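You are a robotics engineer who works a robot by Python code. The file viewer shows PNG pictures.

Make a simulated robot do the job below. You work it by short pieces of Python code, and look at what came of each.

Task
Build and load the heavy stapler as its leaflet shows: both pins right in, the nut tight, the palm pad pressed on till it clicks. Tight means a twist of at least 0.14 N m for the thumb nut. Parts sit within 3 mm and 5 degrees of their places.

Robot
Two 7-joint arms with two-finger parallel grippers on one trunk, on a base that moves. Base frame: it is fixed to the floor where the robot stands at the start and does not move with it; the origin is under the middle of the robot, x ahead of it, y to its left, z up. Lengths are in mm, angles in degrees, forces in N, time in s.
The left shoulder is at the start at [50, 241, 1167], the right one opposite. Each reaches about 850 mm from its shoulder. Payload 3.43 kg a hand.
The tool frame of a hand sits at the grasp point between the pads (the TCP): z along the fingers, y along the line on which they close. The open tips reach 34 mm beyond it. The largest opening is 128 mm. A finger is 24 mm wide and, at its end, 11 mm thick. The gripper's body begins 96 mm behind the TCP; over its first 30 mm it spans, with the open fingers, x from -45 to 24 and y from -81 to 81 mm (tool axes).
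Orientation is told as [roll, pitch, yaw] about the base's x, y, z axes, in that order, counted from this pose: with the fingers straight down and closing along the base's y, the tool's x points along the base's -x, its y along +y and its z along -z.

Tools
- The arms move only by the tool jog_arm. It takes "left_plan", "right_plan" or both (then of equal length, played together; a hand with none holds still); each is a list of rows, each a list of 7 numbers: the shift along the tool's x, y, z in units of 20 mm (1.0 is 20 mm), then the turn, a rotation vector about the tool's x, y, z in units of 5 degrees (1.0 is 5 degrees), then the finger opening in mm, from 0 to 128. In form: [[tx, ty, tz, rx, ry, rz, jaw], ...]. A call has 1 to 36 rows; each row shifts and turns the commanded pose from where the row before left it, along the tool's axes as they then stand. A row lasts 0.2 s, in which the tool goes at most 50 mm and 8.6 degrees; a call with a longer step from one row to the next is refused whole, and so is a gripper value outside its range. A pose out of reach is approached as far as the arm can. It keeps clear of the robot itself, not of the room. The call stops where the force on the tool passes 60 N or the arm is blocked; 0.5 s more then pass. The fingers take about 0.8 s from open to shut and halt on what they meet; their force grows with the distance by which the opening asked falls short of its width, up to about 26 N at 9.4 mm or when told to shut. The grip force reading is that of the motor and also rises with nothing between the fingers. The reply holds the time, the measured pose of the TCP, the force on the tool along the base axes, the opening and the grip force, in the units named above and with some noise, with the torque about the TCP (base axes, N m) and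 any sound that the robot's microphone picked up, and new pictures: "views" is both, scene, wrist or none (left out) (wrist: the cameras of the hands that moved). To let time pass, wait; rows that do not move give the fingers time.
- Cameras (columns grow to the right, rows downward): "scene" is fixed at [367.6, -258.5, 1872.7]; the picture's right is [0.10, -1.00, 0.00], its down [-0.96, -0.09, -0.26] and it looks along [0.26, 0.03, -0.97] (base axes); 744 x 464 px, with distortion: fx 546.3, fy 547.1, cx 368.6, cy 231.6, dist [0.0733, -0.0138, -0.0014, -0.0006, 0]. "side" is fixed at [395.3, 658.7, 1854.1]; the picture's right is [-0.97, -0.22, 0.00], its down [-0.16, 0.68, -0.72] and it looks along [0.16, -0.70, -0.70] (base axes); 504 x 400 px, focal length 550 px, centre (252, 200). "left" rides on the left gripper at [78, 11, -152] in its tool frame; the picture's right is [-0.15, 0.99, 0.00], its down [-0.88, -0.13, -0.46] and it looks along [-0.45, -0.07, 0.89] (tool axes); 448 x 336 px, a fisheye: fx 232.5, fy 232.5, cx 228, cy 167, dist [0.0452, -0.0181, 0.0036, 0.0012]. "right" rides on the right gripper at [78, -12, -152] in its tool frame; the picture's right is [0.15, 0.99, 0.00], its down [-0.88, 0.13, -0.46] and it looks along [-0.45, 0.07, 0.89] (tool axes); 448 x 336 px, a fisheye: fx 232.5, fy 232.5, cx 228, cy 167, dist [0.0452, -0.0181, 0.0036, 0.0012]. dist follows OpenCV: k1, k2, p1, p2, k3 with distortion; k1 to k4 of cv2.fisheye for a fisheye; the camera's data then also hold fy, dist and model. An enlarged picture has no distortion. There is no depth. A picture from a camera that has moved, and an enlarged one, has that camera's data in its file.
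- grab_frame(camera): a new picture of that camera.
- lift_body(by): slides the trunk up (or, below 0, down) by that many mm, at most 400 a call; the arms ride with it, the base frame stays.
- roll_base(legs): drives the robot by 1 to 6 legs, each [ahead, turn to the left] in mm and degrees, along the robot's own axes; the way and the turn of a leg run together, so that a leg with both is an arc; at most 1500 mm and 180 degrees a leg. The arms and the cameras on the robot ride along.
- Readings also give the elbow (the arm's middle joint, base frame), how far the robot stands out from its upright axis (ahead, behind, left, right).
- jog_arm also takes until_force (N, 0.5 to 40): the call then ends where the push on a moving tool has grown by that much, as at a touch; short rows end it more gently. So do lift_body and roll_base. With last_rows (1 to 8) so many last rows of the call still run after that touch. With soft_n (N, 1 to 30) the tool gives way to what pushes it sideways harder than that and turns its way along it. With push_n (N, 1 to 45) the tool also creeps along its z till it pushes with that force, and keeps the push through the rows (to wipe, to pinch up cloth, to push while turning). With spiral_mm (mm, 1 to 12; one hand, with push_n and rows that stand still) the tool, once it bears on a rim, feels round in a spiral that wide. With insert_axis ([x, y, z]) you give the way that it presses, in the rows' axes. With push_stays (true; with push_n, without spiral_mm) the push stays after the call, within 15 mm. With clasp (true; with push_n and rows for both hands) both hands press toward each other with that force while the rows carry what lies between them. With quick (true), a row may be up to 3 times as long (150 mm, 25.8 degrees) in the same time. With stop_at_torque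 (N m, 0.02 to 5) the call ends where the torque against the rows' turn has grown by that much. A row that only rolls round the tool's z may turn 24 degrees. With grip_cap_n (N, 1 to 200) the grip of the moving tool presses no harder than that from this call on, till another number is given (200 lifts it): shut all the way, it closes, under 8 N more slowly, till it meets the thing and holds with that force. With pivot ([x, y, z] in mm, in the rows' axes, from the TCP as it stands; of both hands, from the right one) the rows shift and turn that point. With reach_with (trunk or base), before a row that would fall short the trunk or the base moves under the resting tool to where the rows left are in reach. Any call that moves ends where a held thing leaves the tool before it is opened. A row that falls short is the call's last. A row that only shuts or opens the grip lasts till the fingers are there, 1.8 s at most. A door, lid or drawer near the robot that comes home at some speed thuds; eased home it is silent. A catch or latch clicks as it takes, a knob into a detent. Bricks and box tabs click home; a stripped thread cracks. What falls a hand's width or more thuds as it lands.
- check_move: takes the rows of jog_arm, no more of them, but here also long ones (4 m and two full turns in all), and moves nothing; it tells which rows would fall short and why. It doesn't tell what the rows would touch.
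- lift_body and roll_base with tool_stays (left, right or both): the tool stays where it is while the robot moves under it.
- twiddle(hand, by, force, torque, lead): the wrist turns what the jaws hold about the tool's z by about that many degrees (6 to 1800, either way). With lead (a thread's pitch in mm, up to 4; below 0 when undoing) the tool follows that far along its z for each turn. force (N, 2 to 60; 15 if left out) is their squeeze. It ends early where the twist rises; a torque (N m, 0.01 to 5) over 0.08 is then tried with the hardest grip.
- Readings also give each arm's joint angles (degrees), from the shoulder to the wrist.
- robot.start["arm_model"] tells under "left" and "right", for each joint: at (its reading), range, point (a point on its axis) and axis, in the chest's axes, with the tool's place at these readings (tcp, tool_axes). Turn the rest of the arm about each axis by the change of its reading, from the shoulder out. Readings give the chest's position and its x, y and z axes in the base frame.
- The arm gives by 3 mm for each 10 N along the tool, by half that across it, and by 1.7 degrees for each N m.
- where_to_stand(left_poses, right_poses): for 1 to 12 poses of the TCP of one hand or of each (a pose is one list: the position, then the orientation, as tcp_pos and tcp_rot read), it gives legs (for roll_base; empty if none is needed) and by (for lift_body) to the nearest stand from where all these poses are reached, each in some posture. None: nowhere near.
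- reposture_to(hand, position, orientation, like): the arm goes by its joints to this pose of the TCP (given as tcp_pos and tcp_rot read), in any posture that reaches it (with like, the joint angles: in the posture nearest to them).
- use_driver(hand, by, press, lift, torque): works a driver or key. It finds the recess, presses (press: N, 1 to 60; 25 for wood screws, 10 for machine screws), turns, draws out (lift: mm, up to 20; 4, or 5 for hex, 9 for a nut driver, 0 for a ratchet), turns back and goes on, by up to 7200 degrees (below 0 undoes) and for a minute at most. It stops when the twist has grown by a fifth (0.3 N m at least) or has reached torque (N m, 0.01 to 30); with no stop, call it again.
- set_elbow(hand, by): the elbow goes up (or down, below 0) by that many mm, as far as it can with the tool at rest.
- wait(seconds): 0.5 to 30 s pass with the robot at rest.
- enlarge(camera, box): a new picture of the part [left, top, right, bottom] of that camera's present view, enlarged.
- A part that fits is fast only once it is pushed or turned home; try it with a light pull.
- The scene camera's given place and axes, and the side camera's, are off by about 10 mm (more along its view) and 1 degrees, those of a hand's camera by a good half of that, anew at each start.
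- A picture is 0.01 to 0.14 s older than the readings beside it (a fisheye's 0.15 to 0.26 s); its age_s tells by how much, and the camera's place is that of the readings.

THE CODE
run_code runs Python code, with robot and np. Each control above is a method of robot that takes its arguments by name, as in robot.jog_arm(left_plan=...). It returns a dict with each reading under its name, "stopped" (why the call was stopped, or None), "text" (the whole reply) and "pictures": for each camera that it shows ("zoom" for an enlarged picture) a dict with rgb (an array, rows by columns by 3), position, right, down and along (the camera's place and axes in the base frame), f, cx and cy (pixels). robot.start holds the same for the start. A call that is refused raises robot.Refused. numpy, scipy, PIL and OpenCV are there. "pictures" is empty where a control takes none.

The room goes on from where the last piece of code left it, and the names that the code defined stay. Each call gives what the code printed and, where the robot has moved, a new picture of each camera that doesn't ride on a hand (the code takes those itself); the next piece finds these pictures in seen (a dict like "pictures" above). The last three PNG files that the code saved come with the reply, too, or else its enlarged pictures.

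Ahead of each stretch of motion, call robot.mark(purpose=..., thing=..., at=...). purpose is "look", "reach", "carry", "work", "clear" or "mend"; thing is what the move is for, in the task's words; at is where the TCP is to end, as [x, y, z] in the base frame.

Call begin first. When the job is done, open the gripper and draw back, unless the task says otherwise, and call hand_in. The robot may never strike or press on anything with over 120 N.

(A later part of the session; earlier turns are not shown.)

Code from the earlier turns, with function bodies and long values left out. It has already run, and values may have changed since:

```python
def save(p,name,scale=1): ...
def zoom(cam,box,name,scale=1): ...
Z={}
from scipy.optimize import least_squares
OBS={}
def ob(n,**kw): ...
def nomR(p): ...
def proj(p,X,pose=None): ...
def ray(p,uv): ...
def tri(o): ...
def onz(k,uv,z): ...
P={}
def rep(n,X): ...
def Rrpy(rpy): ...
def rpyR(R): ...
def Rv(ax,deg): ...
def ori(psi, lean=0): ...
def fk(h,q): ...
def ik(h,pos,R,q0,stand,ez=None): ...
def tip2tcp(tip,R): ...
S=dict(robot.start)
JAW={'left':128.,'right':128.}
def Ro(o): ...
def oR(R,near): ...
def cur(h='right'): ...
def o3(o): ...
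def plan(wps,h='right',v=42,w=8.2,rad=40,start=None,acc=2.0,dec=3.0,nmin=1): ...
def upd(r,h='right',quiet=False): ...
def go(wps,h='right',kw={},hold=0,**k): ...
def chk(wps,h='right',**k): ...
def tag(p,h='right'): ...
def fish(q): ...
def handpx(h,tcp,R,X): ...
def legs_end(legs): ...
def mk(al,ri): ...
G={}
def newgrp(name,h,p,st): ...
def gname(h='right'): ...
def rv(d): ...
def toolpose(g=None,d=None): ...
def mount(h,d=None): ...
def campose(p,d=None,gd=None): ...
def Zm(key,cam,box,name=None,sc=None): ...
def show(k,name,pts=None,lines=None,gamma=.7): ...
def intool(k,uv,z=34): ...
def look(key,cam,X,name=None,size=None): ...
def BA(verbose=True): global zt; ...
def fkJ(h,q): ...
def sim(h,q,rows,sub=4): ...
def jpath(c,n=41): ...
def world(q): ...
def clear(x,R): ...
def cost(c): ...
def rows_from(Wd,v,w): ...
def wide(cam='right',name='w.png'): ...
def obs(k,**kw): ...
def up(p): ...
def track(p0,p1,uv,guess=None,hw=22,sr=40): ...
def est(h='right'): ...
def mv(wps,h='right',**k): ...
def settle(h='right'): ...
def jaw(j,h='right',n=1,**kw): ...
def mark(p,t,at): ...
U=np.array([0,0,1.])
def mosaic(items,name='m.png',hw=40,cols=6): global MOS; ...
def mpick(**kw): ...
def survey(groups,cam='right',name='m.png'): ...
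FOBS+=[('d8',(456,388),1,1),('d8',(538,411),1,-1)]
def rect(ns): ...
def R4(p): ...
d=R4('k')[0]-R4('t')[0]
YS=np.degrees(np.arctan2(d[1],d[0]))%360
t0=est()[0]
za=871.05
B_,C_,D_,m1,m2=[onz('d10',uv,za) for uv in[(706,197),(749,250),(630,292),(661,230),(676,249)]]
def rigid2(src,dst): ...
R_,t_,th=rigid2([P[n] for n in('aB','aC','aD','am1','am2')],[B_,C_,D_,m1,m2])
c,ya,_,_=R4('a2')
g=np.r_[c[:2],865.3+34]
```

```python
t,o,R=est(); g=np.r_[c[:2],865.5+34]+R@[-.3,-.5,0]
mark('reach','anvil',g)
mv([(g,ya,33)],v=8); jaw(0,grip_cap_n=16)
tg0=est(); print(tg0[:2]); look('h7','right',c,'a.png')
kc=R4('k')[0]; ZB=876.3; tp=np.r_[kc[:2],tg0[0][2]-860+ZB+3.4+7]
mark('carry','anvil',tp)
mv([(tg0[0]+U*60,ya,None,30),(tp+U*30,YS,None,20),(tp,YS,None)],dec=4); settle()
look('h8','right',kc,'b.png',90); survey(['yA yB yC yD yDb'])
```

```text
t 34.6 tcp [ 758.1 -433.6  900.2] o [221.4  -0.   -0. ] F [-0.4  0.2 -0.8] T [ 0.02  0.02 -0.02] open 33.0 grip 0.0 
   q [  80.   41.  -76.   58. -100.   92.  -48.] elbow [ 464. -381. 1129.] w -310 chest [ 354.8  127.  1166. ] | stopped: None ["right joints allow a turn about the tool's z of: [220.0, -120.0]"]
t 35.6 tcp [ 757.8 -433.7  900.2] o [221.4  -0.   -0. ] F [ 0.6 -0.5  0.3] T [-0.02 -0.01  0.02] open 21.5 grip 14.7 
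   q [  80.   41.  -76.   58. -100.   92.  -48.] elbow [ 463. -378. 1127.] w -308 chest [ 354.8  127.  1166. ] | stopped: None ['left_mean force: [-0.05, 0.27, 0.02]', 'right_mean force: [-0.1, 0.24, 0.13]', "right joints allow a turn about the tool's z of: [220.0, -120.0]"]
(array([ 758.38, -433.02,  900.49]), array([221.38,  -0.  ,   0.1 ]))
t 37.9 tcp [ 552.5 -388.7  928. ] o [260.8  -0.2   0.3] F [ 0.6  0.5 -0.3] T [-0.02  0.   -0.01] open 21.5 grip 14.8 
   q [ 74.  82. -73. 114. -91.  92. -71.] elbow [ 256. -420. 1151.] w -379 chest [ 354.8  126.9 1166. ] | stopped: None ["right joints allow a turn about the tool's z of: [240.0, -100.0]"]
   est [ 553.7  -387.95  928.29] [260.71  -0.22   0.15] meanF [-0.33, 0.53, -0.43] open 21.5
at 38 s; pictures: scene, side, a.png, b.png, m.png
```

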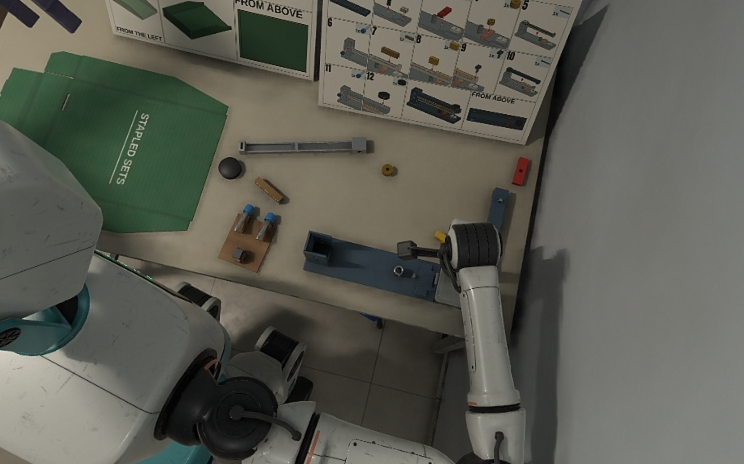

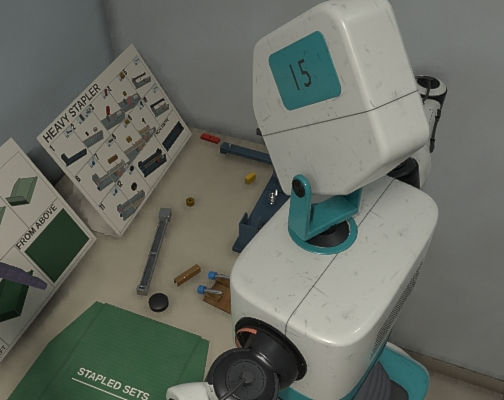

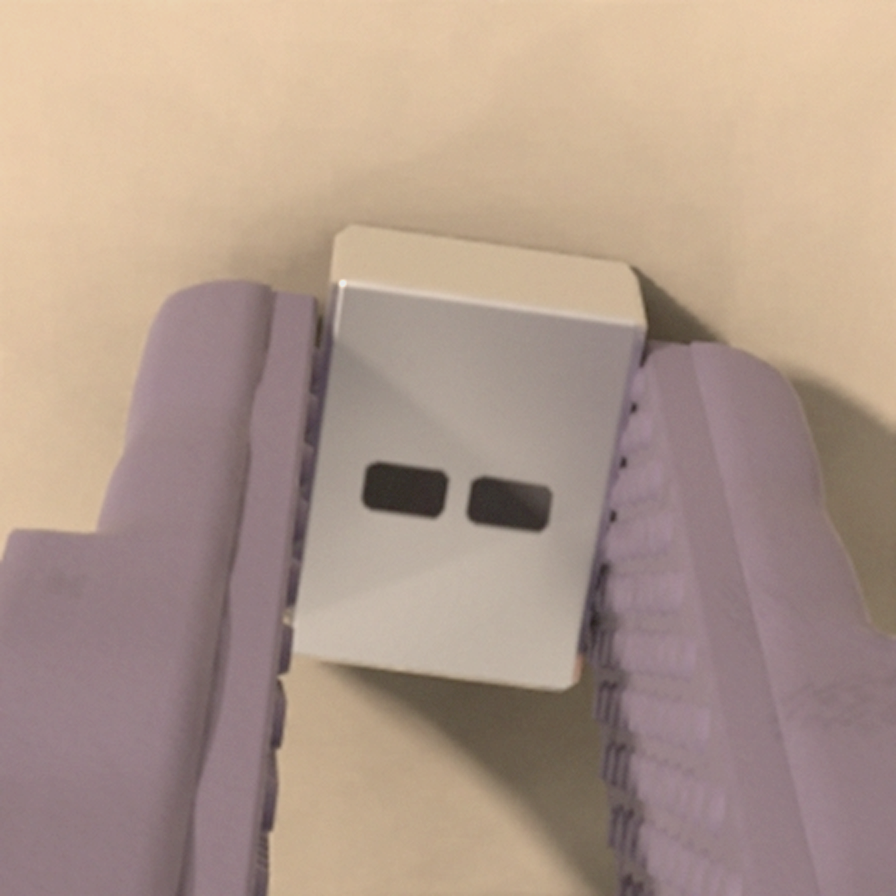

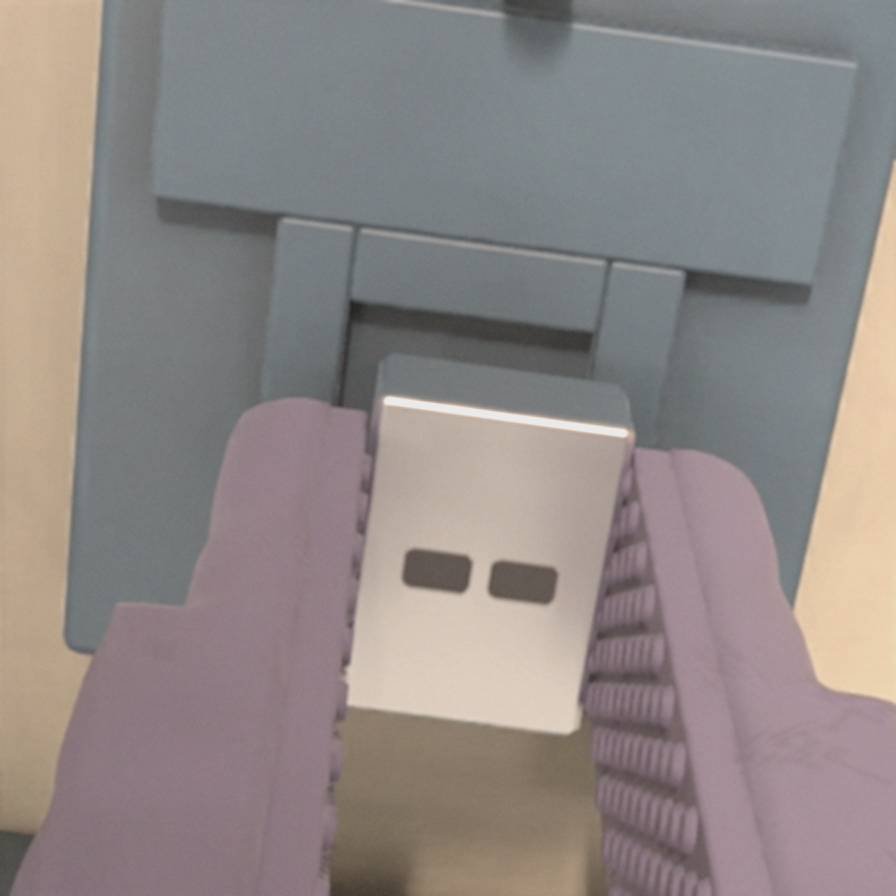

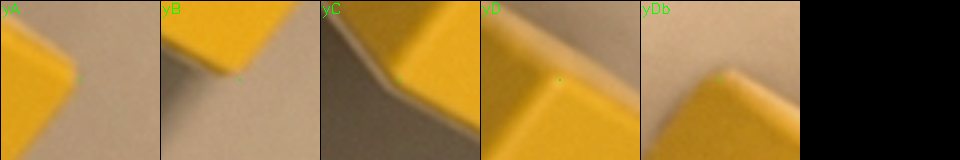

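```python
mpick(yA=(77,76),yB=(231,76),yC=(395,84),yD=(559,74),yDb=(724,67))
obs('h8',plA=(857,63),plB=(812,284),plC=(152,194),kA=(596,331),kD=(350,301)); FOBS+=[('h8',(366,411),1,-1)]
def resect(h='right',extra=[]):
    g=gname(h); O=[(P[n],k,uv) for n in OBS for k,uv in OBS[n].items() if Z[k].get('grp')==g and Z[k]['cam']==h and n in P]+extra
    f=lambda d:np.concatenate([(proj(Z[k],X,campose(Z[k],None,d))-uv)/1.5 for X,k,uv in O]+[d/[.8,.8,.6,.08,.08,.08]])
    s=least_squares(f,np.zeros(6),loss='soft_l1',f_scale=2); G[g]['d']=s.x; print('resect',s.x,'max res',np.abs(s.fun[:-6]).max().round(1)*1.5)
BA()
zt_=900.4-871.05
a1,a2,aD,aA=[intool('h8',uv,zt_) for uv in[(523,582.5),(437.5,571),(385,401),(629,434)]]; print(a1,a2,aD,aA)
ac=(a1+a2)/2; ab=np.r_[ac[:2],40.4]
kc=R4('k')[0]; d=kc-R4('t')[0]; YS=np.degrees(np.arctan2(d[1],d[0]))%360; print(R4('k'),YS)
t,o,R=est(); print(t,o,t+R@ab)
tg=np.r_[kc[:2],kc[2]+2]-Ro([YS,0,0])@ab
mark('carry','anvil',tg-U*5.4)
mv([(tg,YS,None)],v=4); settle(); print(tg)
look('h9','right',kc,None,90)
def retrack(k0,k1,ns):
    for n in ns.split():
        uv,c=track(Z[k0],Z[k1],OBS[n][k0],proj(Z[k1],P[n]),hw=14,sr=22)
        if c>.85: OBS[n][k1]=uv
        else: print('lost',n,c)
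retrack('h8','h9','plA plB plC kA kD'); resect(); t,o,R=est(); print(t,o,t+R@ab-kc); show('h9','a.png')
```

```text
res ('dB', 'l1') [-0.16 -3.58]
  res ('pLt', 's1') [-0.38  3.26]
  res ('plA', 'r1') [-3.07 -0.47]
  res ('plB', 'd3') [-3.2  -0.44]
{'scene': array([-0.99, -4.26,  1.95, -0.16,  0.79,  0.46]), 'side': array([-4.61, -1.26,  8.71, -0.65,  0.24,  0.11]), 'right': array([-1.17, -2.03,  4.48,  0.01, -0.19,  0.26]), 'left': array([ 7.7 ,  3.04, -4.53,  0.27, -0.1 , -0.04])} FP [11.77  0.89] rms 0.74 zt 860.01 post [ 563.95 -305.28  889.79]
r0 [-0.04 -0.09  0.    0.08 -0.   -0.01]
r17.9 [-0.55  0.57  0.19  0.03  0.03 -0.02]
r20.1 [-0.17  0.31 -0.08  0.    0.    0.  ]
r24.5 [ 0.06 -0.12 -0.    0.05 -0.06 -0.02]
r38.4 [ 0.23 -0.26 -0.15 -0.04  0.02  0.05]
r9.8 [ 0.3  -0.53  0.01 -0.05 -0.02 -0.02]
[-0.05  3.7  29.35] [-0.02 -3.79 29.35] [ 14.68 -10.22  29.35] [14.67 10.41 29.35]
(array([ 551.16, -386.18,  879.55]), np.float64(261.23100169580636), np.float64(31.035422743798833), np.float64(22.58751979710737)) 261.07079965842166
[ 553.92 -388.21  928.14] [260.76  -0.17   0.17] [ 553.78 -388.09  887.74]
t 39.6 tcp [ 550.7 -386.1  920.4] o [261.2  -0.2   0.1] F [-0.2 -0.1 -0.8] T [ 0.   -0.04  0.04] open 21.5 grip 14.3 
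   q [ 73.  82. -74. 115. -92.  91. -71.] elbow [ 250. -421. 1153.] w -380 chest [ 354.8  126.9 1166. ] | stopped: None ["right joints allow a turn about the tool's z of: [240.0, -100.0]"]
   est [ 550.86 -385.8   920.76] [261.19  -0.2    0.04] meanF [0.2, 0.34, -0.84] open 21.5
[ 551.21 -386.15  921.95]
lost kD 0.84030473
resect [-0.34 -0.38 -0.1  -0.01  0.    0.01] max res 1.0499999999999998
[ 550.52 -386.18  920.66] [261.2   -0.19   0.04] [-0.7   0.11  0.71]
at 40 s; pictures: scene, side, a.png
```

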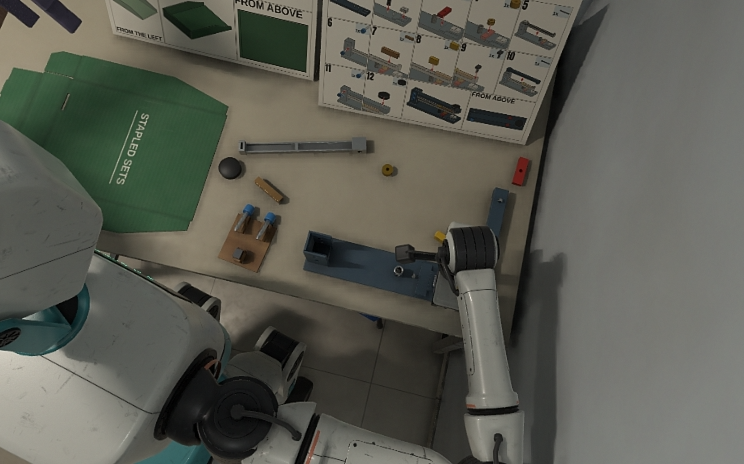

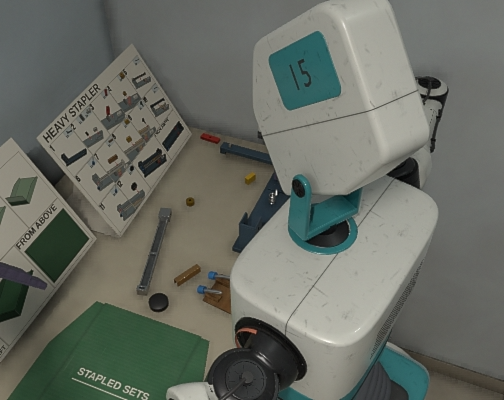

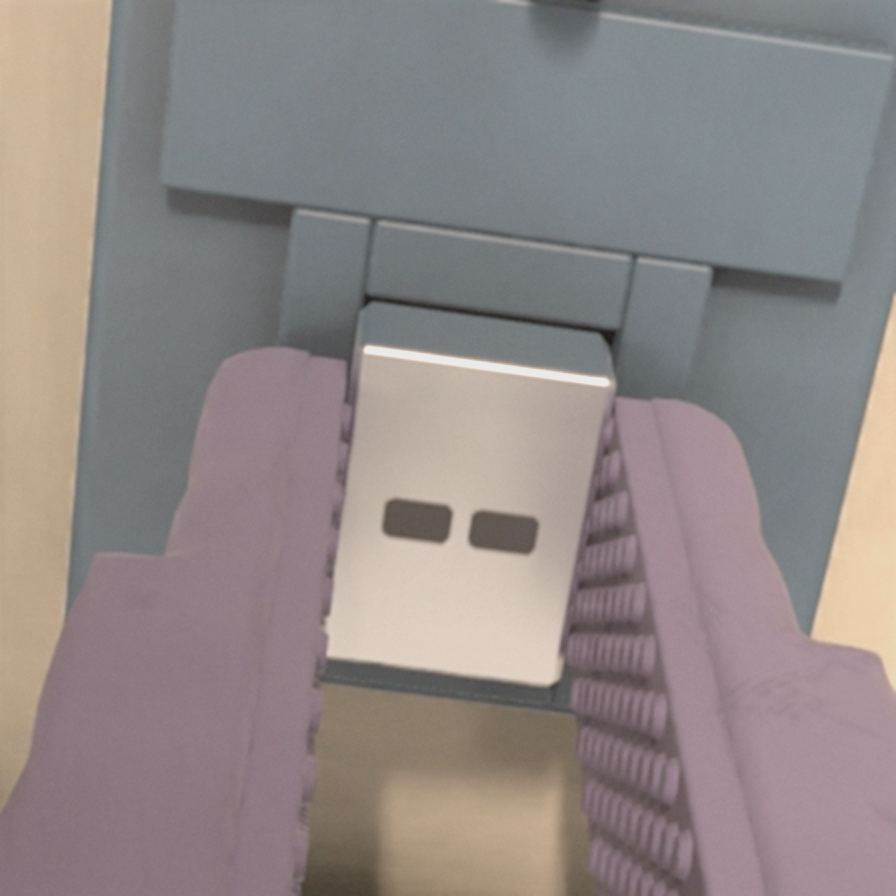

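```python
def rel(steps,h='right',jawv=None,**kw):
    R=est(h)[2]; j=float(JAW[h] if jawv is None else jawv)
    r=robot.jog_arm(**{h+'_plan':[[*map(float,R.T@np.array(s,float)/20),0,0,0,j] for s in steps]},**kw); JAW[h]=j; return upd(r,h)
rel([[.8,-.15,-.2]]+[[0,0,-1]]*6,until_force=4); settle()
look('h10','right',kc,None,90); retrack('h8','h10','plA plB plC'); resect(); t,o,R=est(); print(t,o,t+R@ab-kc); show('h10','a.png')
```

```text
t 42.3 tcp [ 550.4 -386.4  916.6] o [261.2  -0.1  -0. ] F [-1.1 -0.5  0.8] T [-0.05  0.02  0.02] open 21.5 grip 14.3 
   q [ 73.  82. -74. 115. -92.  90. -71.] elbow [ 250. -421. 1153.] w -380 chest [ 354.8  127.  1166. ] | stopped: stopped in row 7 (right hand): the force on the tool changed by as much as was asked; the commanded pose now lies on the row's line, as far along as the tool got ["right joints allow a turn about the tool's z of: [240.0, -100.0]", "stopped in row 7 (right hand): the force on the tool changed by as much as was asked; the commanded pose now lies on the row's line, as far along as the tool got"]
   est [ 550.91 -385.98  916.68] [261.26  -0.11  -0.01] meanF [0.08, -0.23, 0.46] open 21.5
lost plA 0.66814387
resect [ 0.13 -0.16 -0.12 -0.   -0.01 -0.02] max res 0.6000000000000001
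[ 551.03 -386.14  916.56] [261.24  -0.11  -0.02] [-0.16  0.08 -3.39]
at 43 s; pictures: scene, side, a.png
```

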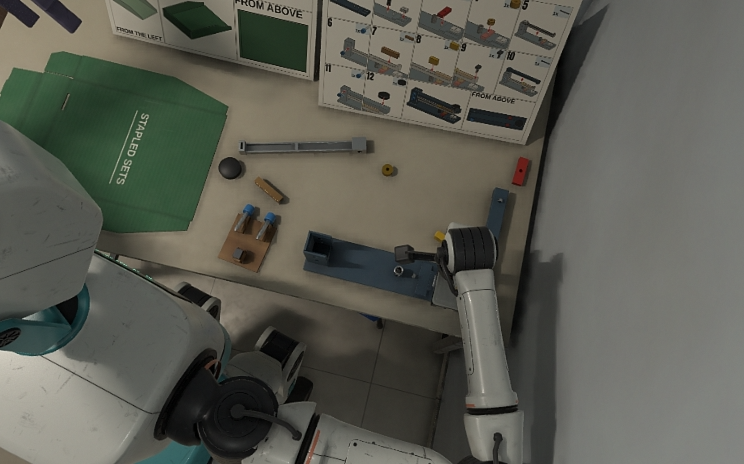

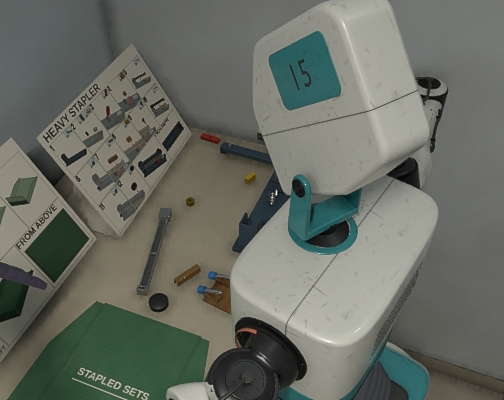

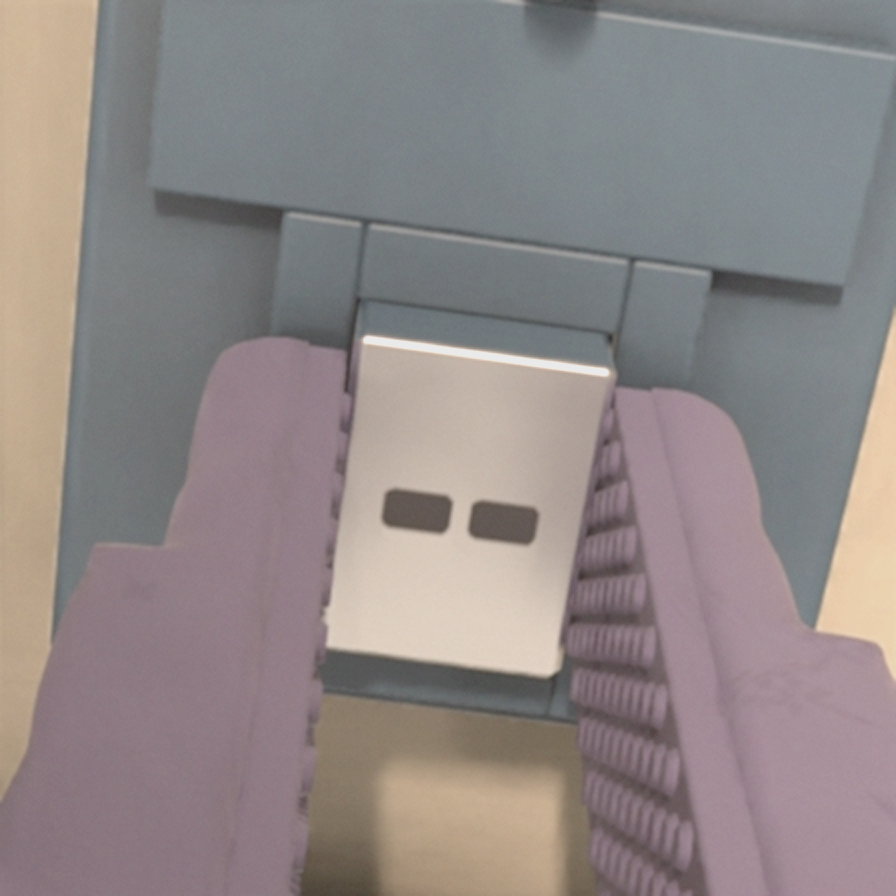

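```python
ZB=876.15
t0=est()[0]
c,yr,_,_=R4('r'); LE=25; Rg=Ro([yr,LE,0]); xh=Ro([yr,0,0])[:,0]
g=tip2tcp(np.r_[c[:2],866.6]-5.5*xh,Rg)
wp=[(t0+U*45,[261,3,0],36,25),(g+U*60+xh*15,[yr,LE,0],66,30),(g+U*17,[yr,LE,0],66)]
print(chk(wp+[(g,[yr,LE,0],66)]))
txt=chk(wp+[(g,[yr,LE,0],66)])[0]
if txt.startswith('every'):
    mark('clear','anvil',t0+U*40); jaw(32)
    mark('reach','red paper guide',g)
    mv(wp,dec=4); settle(); print(g+U*17)
    look('h11','right',c,'a.png',110); wide()
```

```text
('every row is in reach', 12)
t 43.9 tcp [ 550.1 -384.3  915.9] o [261.2  -0.1  -0. ] F [ 0.  -0.6 -0.9] T [0.01 0.03 0.03] open 32.4 grip 0.1 
   q [ 73.  82. -74. 115. -92.  90. -71.] elbow [ 250. -421. 1153.] w -380 chest [ 354.9  127.  1166. ] | stopped: None ['left_mean force: [0.13, 0.09, -0.22]', 'right_mean force: [-0.19, -0.77, 0.22]', "right joints allow a turn about the tool's z of: [240.0, -100.0]"]
t 46.7 tcp [ 790.7 -521.2  917.2] o [256.5  25.   -0.1] F [-0.4 -0.2 -1. ] T [0.01 0.   0.  ] open 65.5 grip 0.0 
   q [  84.   27.  -81.   36. -123.   89.  -90.] elbow [ 527. -337. 1140.] w -258 chest [ 354.9  127.1 1166. ] | stopped: None ["right joints allow a turn about the tool's z of: [270.0, -80.0]"]
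   est [ 792.09 -521.66  916.7 ] [256.5   24.98  -0.09] meanF [0.09, 0.1, 0.12] open 65.5
[ 790.51 -521.87  914.41]
at 47 s; pictures: scene, side, a.png, w.png
```

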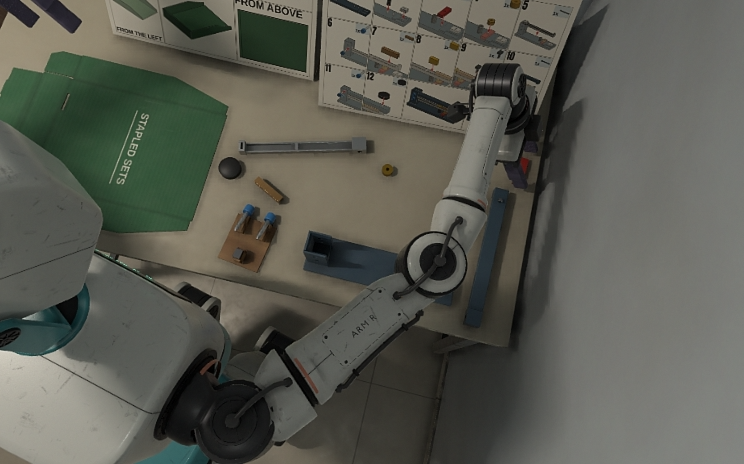

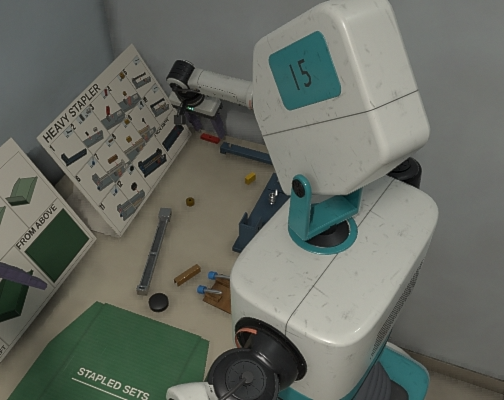

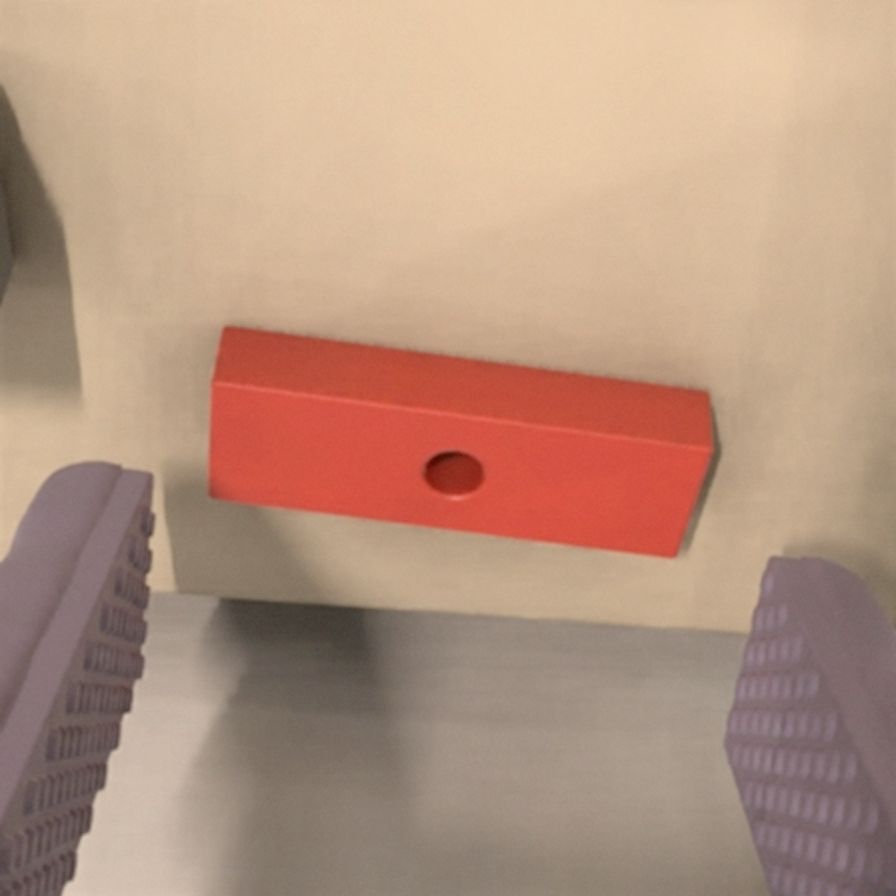

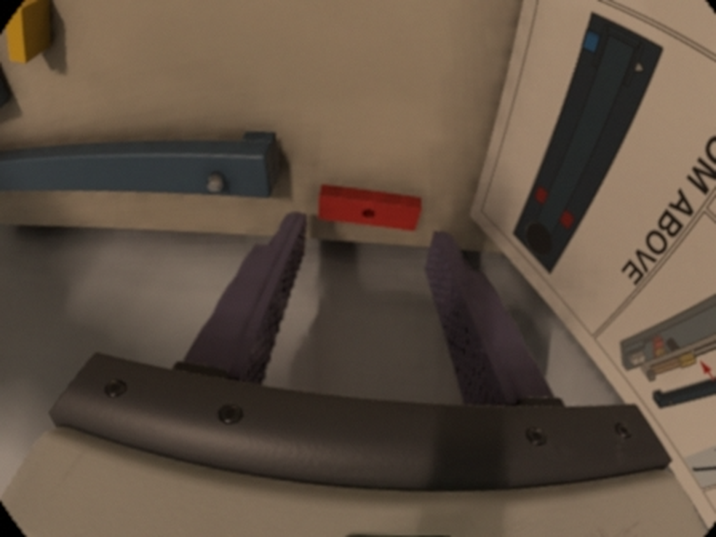

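```python
obs('h11',rA=(713,447),rB=(677,558),rC=(209,497),rD=(212,380),rDb=(224,325),rH=(454,475)); FOBS+=[('h11',(153,473),1,-1),('h11',(771,556),1,1)]
resect(); t,o,R=est(); print(t,o)
mv([(g+U*.7,[yr,LE,0],65)],v=6,kw=dict(until_force=4)); jaw(0,grip_cap_n=18); settle()
look('h12','right',c,'a.png',110); look('d11','side',c,'b.png')
```

```text
resect [-0.59 -0.46 -0.15  0.01 -0.   -0.  ] max res 1.7999999999999998
[ 791.49 -522.12  916.55] [256.5   24.98  -0.09]
t 48.6 tcp [ 788.3 -523.   898.5] o [256.5  25.   -0.1] F [0.2 0.2 0.8] T [0.   0.02 0.01] open 65.5 grip 0.1 
   q [  82.   27.  -81.   36. -124.   87.  -89.] elbow [ 527. -333. 1128.] w -253 chest [ 354.7  126.9 1166. ] | stopped: None ["right joints allow a turn about the tool's z of: [270.0, -80.0]"]
t 49.3 tcp [ 788.3 -523.   898.3] o [256.5  25.   -0.1] F [0.4 0.9 0.1] T [-0.01  0.01  0.04] open 55.6 grip 11.2 
   q [  82.   27.  -81.   36. -124.   87.  -89.] elbow [ 527. -333. 1128.] w -253 chest [ 354.8  127.  1166. ] | stopped: None ['left_mean force: [-0.1, 0.14, 0.33]', 'right_mean force: [0.1, -0.25, -0.04]', "right joints allow a turn about the tool's z of: [270.0, -80.0]"]
   est [ 788.99 -523.5   897.92] [256.53  24.96  -0.1 ] meanF [-0.22, -0.08, 0.25] open 55.8
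at 50 s; pictures: scene, side, a.png, b.png
```

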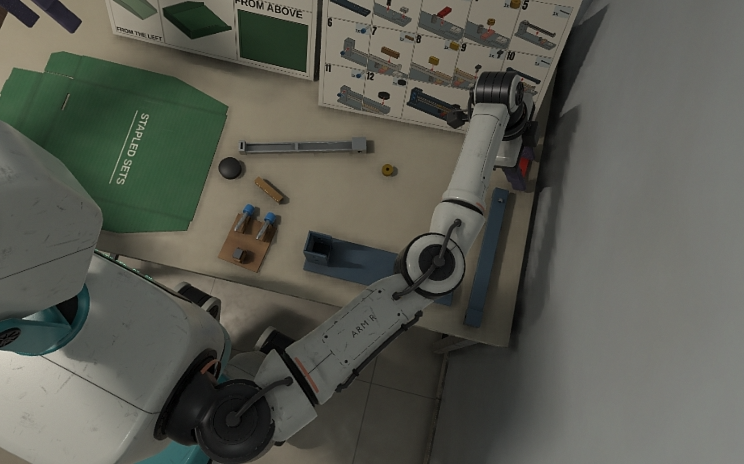

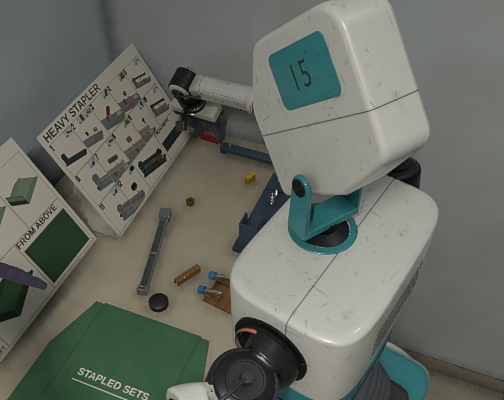

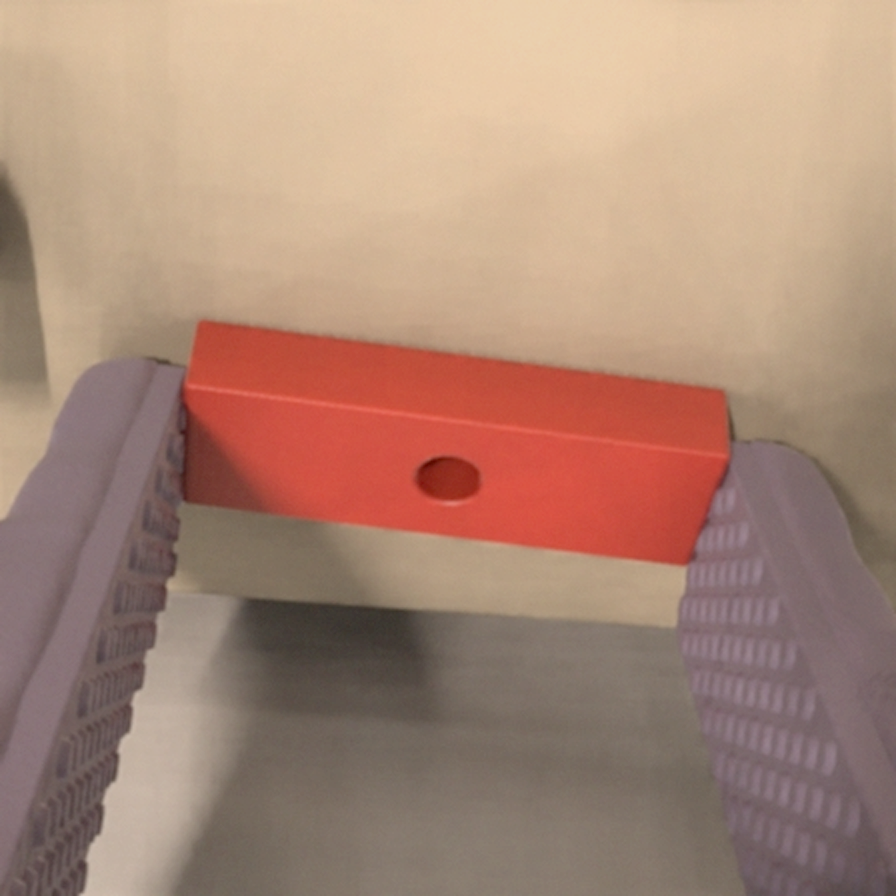

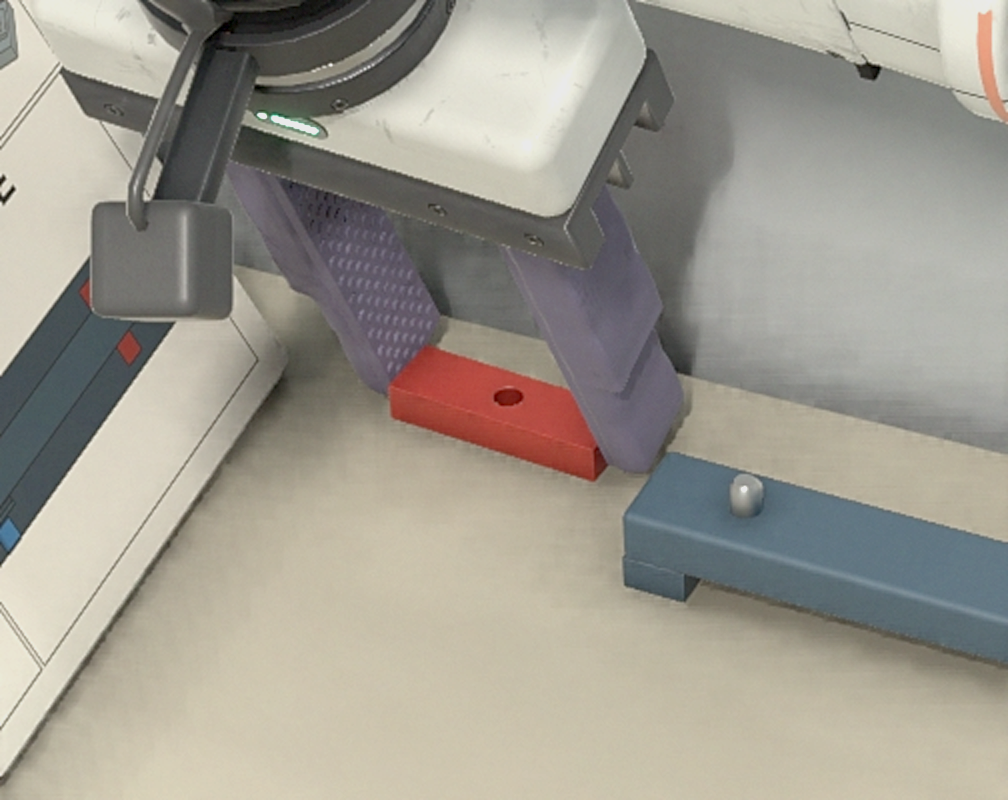

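```python
resect(extra=[(P[n],'h12',uv) for n,uv in dict(rH=(448.5,480),rA=(729,456),rB=(690,565),rC=(185,501),rD=(186,384),rDb=(200,320)).items()])
t0,o0,Rr=est(); rh=Rr.T@(P['rH']-t0); rhb=Rr.T@(np.r_[P['rH'][:2],860]-t0); print(rh,rhb)
op=o0+[YS-yr,0,0]; tp=P['stud']+U*9-Ro(op)@rhb
mark('carry','red paper guide',tp)
wp=[(t0+U*65,o0,None,35),(tp+U*28,op,None,18),(tp,op,None)]
print(chk(wp+[(tp-U*26,op,None)]))
mv(wp,dec=5); settle(); print(tp,op)
look('h13','right',P['stud'],'a.png',110); look('d12','side',P['stud'],'b.png'); survey(['tB tC','nut'])
```

```text
resect [ 1.02 -0.1  -0.4   0.    0.    0.  ] max res 2.4000000000000004
[ 5.47  0.26 28.59] [ 9.39  0.25 37.01]
('every row is in reach', 13)
t 52.7 tcp [ 558.6 -326.3  937.4] o [261.3  25.3  -0.1] F [0.6 0.6 0.8] T [0.   0.02 0.01] open 55.8 grip 16.0 
   q [  88.   65.  -91.  132. -108.  108.  -39.] elbow [ 346. -422. 1160.] w -368 chest [ 354.8  127.  1166.4] | stopped: None ["right joints allow a turn about the tool's z of: [210.0, -130.0]"]
   est [ 559.48 -326.12  938.07] [261.26  25.21  -0.12] meanF [0.04, -0.02, -0.09] open 55.8
[ 560.08 -327.85  939.05] [260.96  24.96  -0.1 ]
at 53 s; pictures: scene, side, a.png, b.png, m.png
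```

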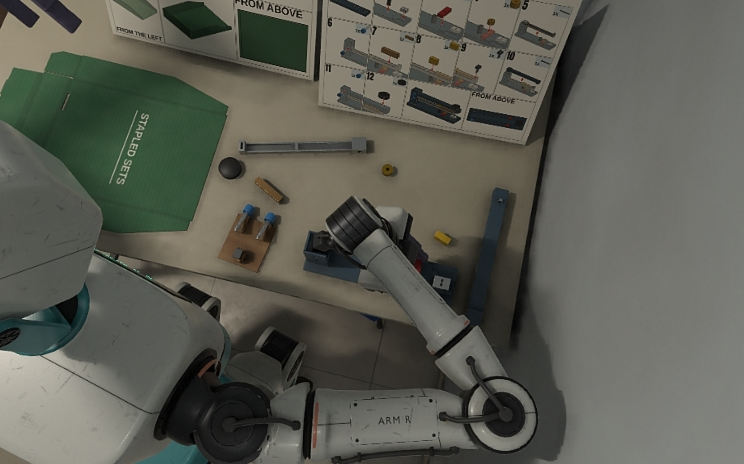

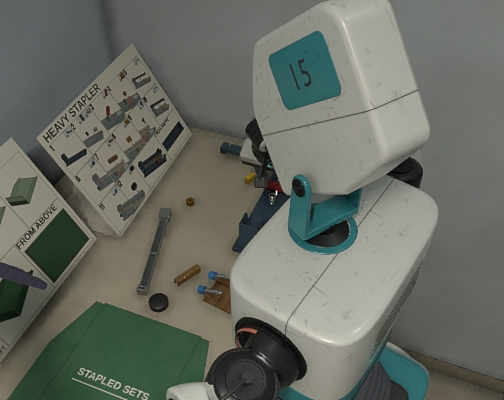

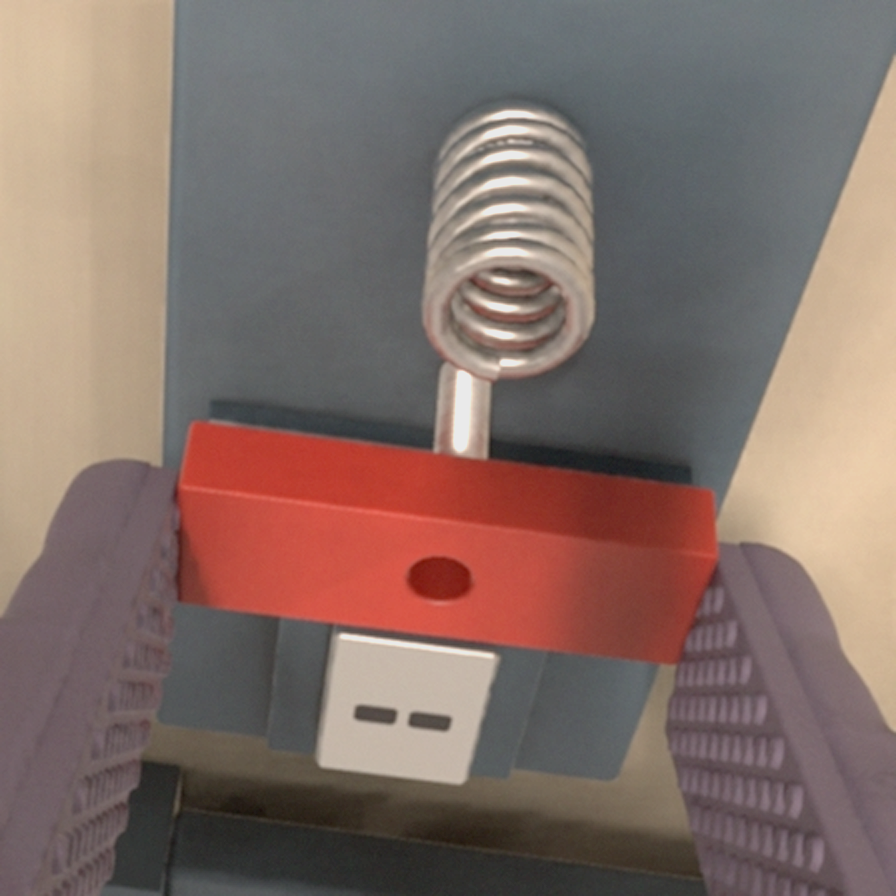

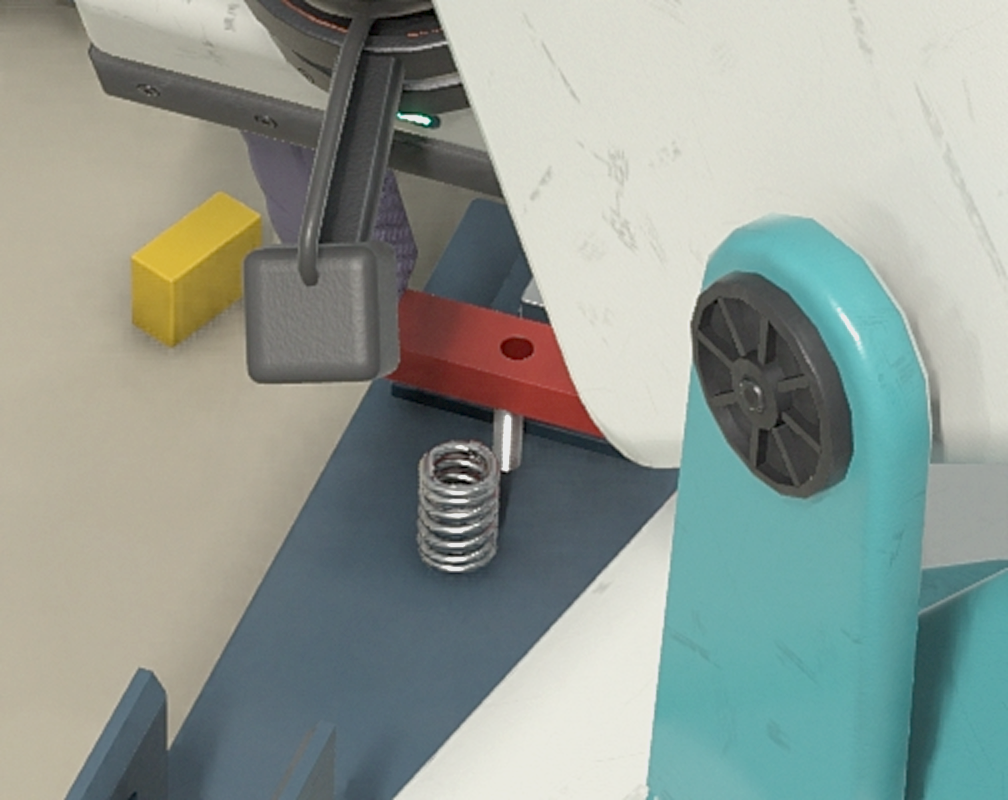

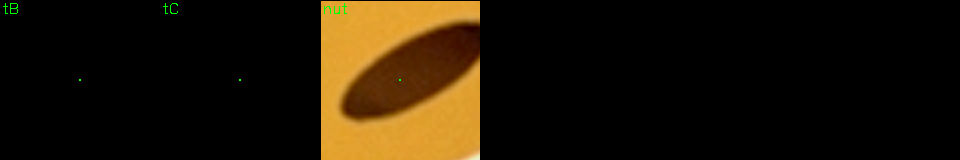

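```python
mpick(nut=(415,71))
P['bm1']=onz('h10',(503,522.5),887.2);P['bm2']=onz('h10',(417,511),887.2); obs('h10',bm1=(503,522.5),bm2=(417,511))
obs('h13',bm1=(430,721),bm2=(376,715),plD=(209,417))
print(intool('h13',(439,580),rh[2]),rh)
survey(['yA yB yC yD yDb','lH lDb'])
look('s9','scene',P['stud'],None)
t,o,R=est(); box=[t+R@(Rr.T@(P[n]-t0)) for n in('rA','rB','rC','rD','rH')]
show('s9','a.png',box+[P['bm1'],P['bm2']])
```

```text
[ 5.35 -0.07 28.59] [ 5.47  0.26 28.59]
at 53 s; pictures: m.png, a.png
```

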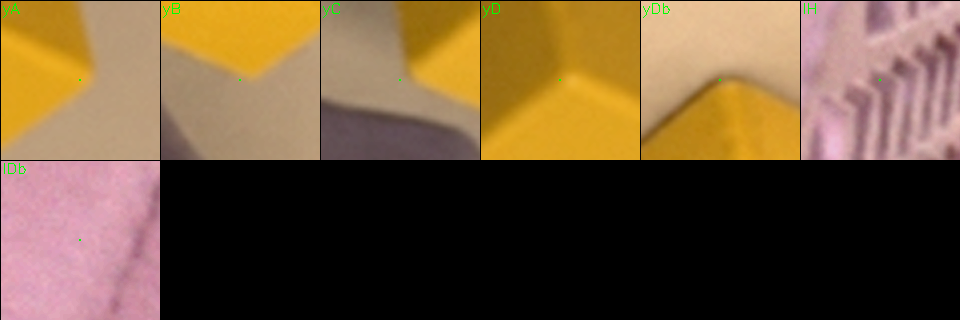

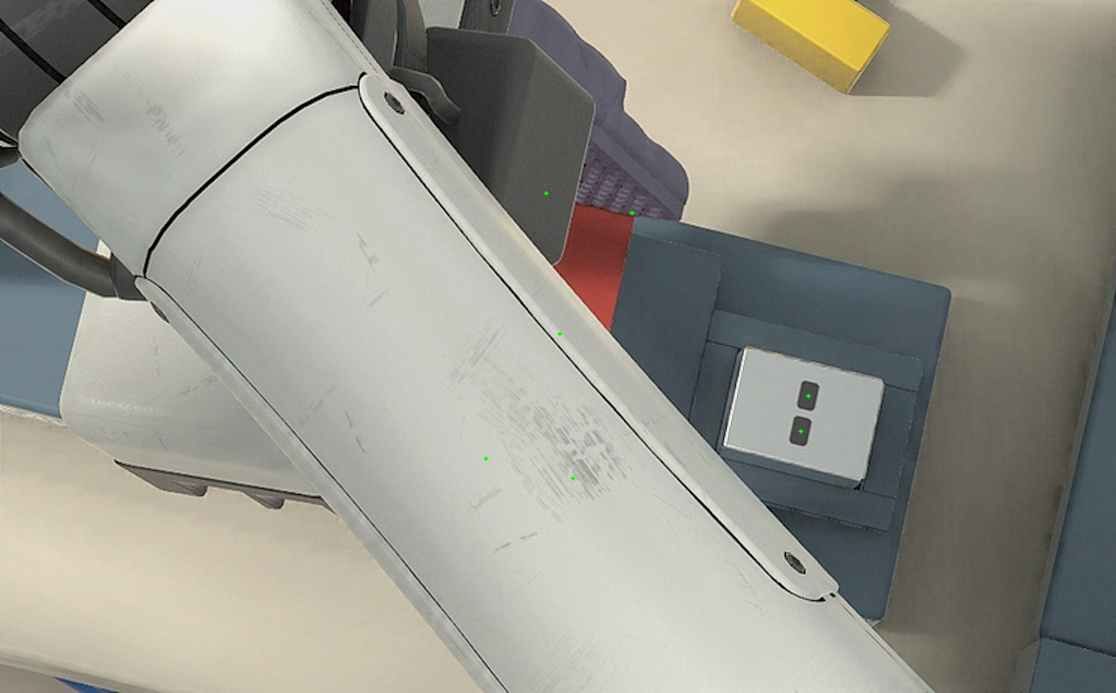

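```python
mpick(yA=(94,81),yB=(249,81),yC=(410,79),yD=(569,73),yDb=(728,72)); obs('s9',bm1=(808.5,395),bm2=(800.5,431))
resect(); rhb2=rhb+[-.12,-.3,0]
t,o,R=est(); print(t+R@rhb2-P['stud'])
tg=P['stud']+U*2-Ro(op)@rhb2
mark('carry','red paper guide',tg-U*18.3)
mv([(tg,op,None,1),(tg-U*20.5,op,None)],v=2.5,kw=dict(until_force=4)); settle()
t,o,R=est(); print(t+R@rhb2,P['stud'])
look('h14','right',P['stud'],'a.png',110)
```

```text
resect [-0.38 -0.46 -0.19  0.04 -0.02 -0.03] max res 3.3000000000000003
[-1.26  1.07  7.9 ]
t 56.4 tcp [ 561.  -326.4  912.8] o [260.7  24.9  -0. ] F [-0.8  0.3  2.6] T [-0.06 -0.01 -0.02] open 55.8 grip 15.5 
   q [  85.   65.  -93.  130. -112.  106.  -38.] elbow [ 348. -422. 1154.] w -368 chest [ 354.6  127.1 1166.4] | stopped: None ["right joints allow a turn about the tool's z of: [210.0, -130.0]"]
   est [ 561.48 -326.66  913.46] [260.75  24.86  -0.05] meanF [-1.18, -0.8, 2.9] open 55.8
[ 560.31 -333.71  875.98] [ 559.27 -334.91  892.53]
at 57 s; pictures: scene, side, a.png
```

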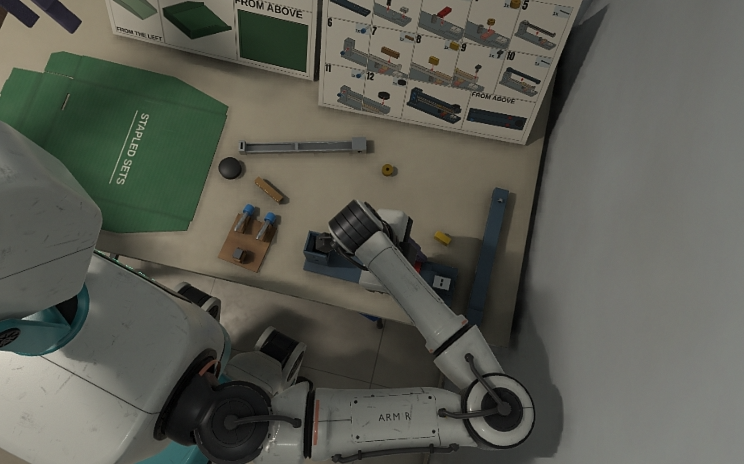

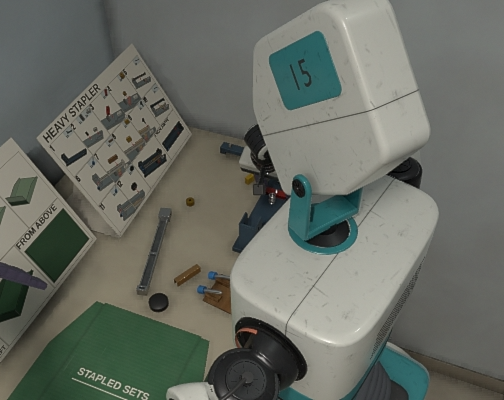

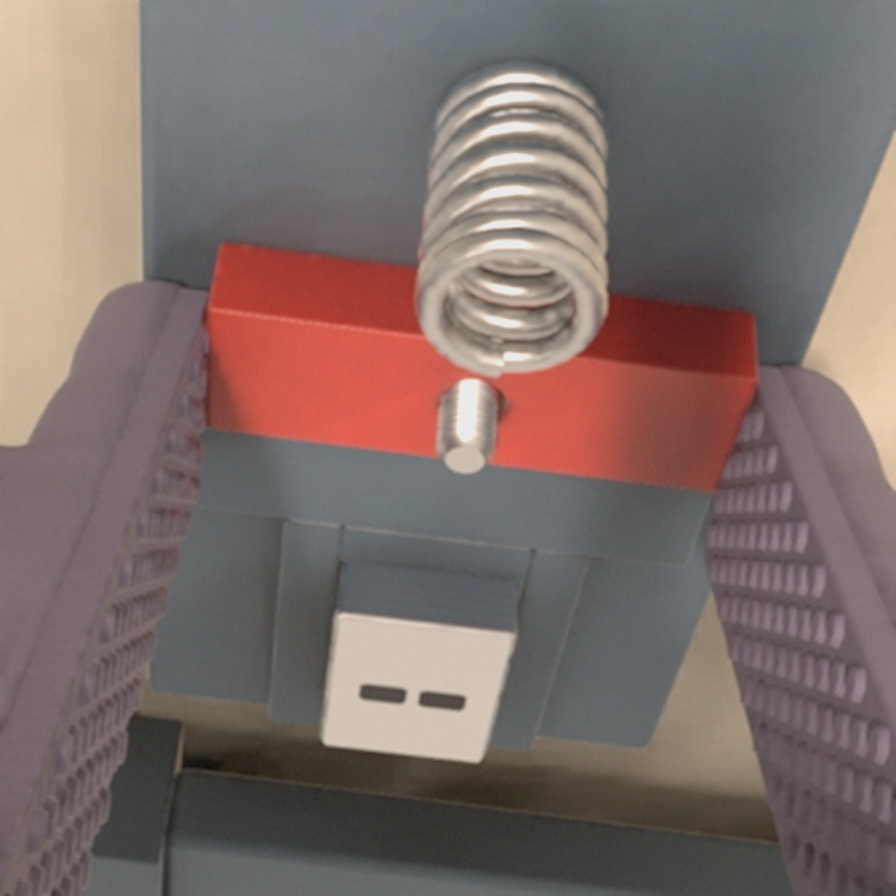

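```python
vs=np.array([(128,82),(175,87),(210,122),(227,170),(218,222),(190,256),(147,267),(100,255),(65,222),(49,174),(56,129),(85,95)])+[10.4,-19.1]
X=np.array([onz('h1',v,P['nut'][2]) for v in vs]); X-=X.mean(0); a=np.arctan2(X[:,1],X[:,0]); av=np.degrees(np.angle(np.exp(12j*a).mean()))/12-0.8
print(av,np.linalg.norm(X,axis=1).mean(),P['nut'])
yn=av+15+30*round((290-av-15)/30); print(yn)
t0,o0,_=est(); g=np.r_[P['nut'][:2],863+34]
mark('clear','red paper guide',t0+U*40); jaw(66)
mark('reach','thumb nut',g)
mv([(t0+U*55,o0,66,25),(g+U*60,yn,36,30),(g+U*16,yn,34)],dec=5); settle(); print(g+U*16)
look('h15','right',P['nut'],None); show('h15','a.png',[P['nut']])
```

```text
0.15750223635068816 10.892222722347277 [ 767.84 -270.94  871.62]
285.1575022363507
t 57.6 tcp [ 561.2 -326.6  912.1] o [260.7  24.9  -0. ] F [0.2 0.  0.1] T [ 0.01  0.01 -0.02] open 65.5 grip 0.0 
   q [  85.   65.  -93.  130. -112.  105.  -38.] elbow [ 347. -422. 1152.] w -368 chest [ 354.8  127.  1166.3] | stopped: None ['left_mean force: [0.03, -0.21, -0.03]', 'right_mean force: [-0.28, -0.19, 0.9]', "right joints allow a turn about the tool's z of: [210.0, -130.0]"]
t 60.1 tcp [ 767.9 -271.4  912.9] o [285.5   0.3  -0.1] F [-0.7 -0.2 -0.7] T [-0.03 -0.02  0.01] open 35.8 grip 0.0 
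   q [ 85.  38. -85.  83. -95.  91. -82.] elbow [ 485. -371. 1144.] w -297 chest [ 354.9  127.  1166.1] | stopped: None ["right joints allow a turn about the tool's z of: [250.0, -90.0]"]
   est [ 767.9  -272.4   913.11] [285.48   0.35  -0.16] meanF [-0.24, 0.23, 0.31] open 35.8
[ 767.84 -270.94  913.  ]
at 61 s; pictures: scene, side, a.png
```

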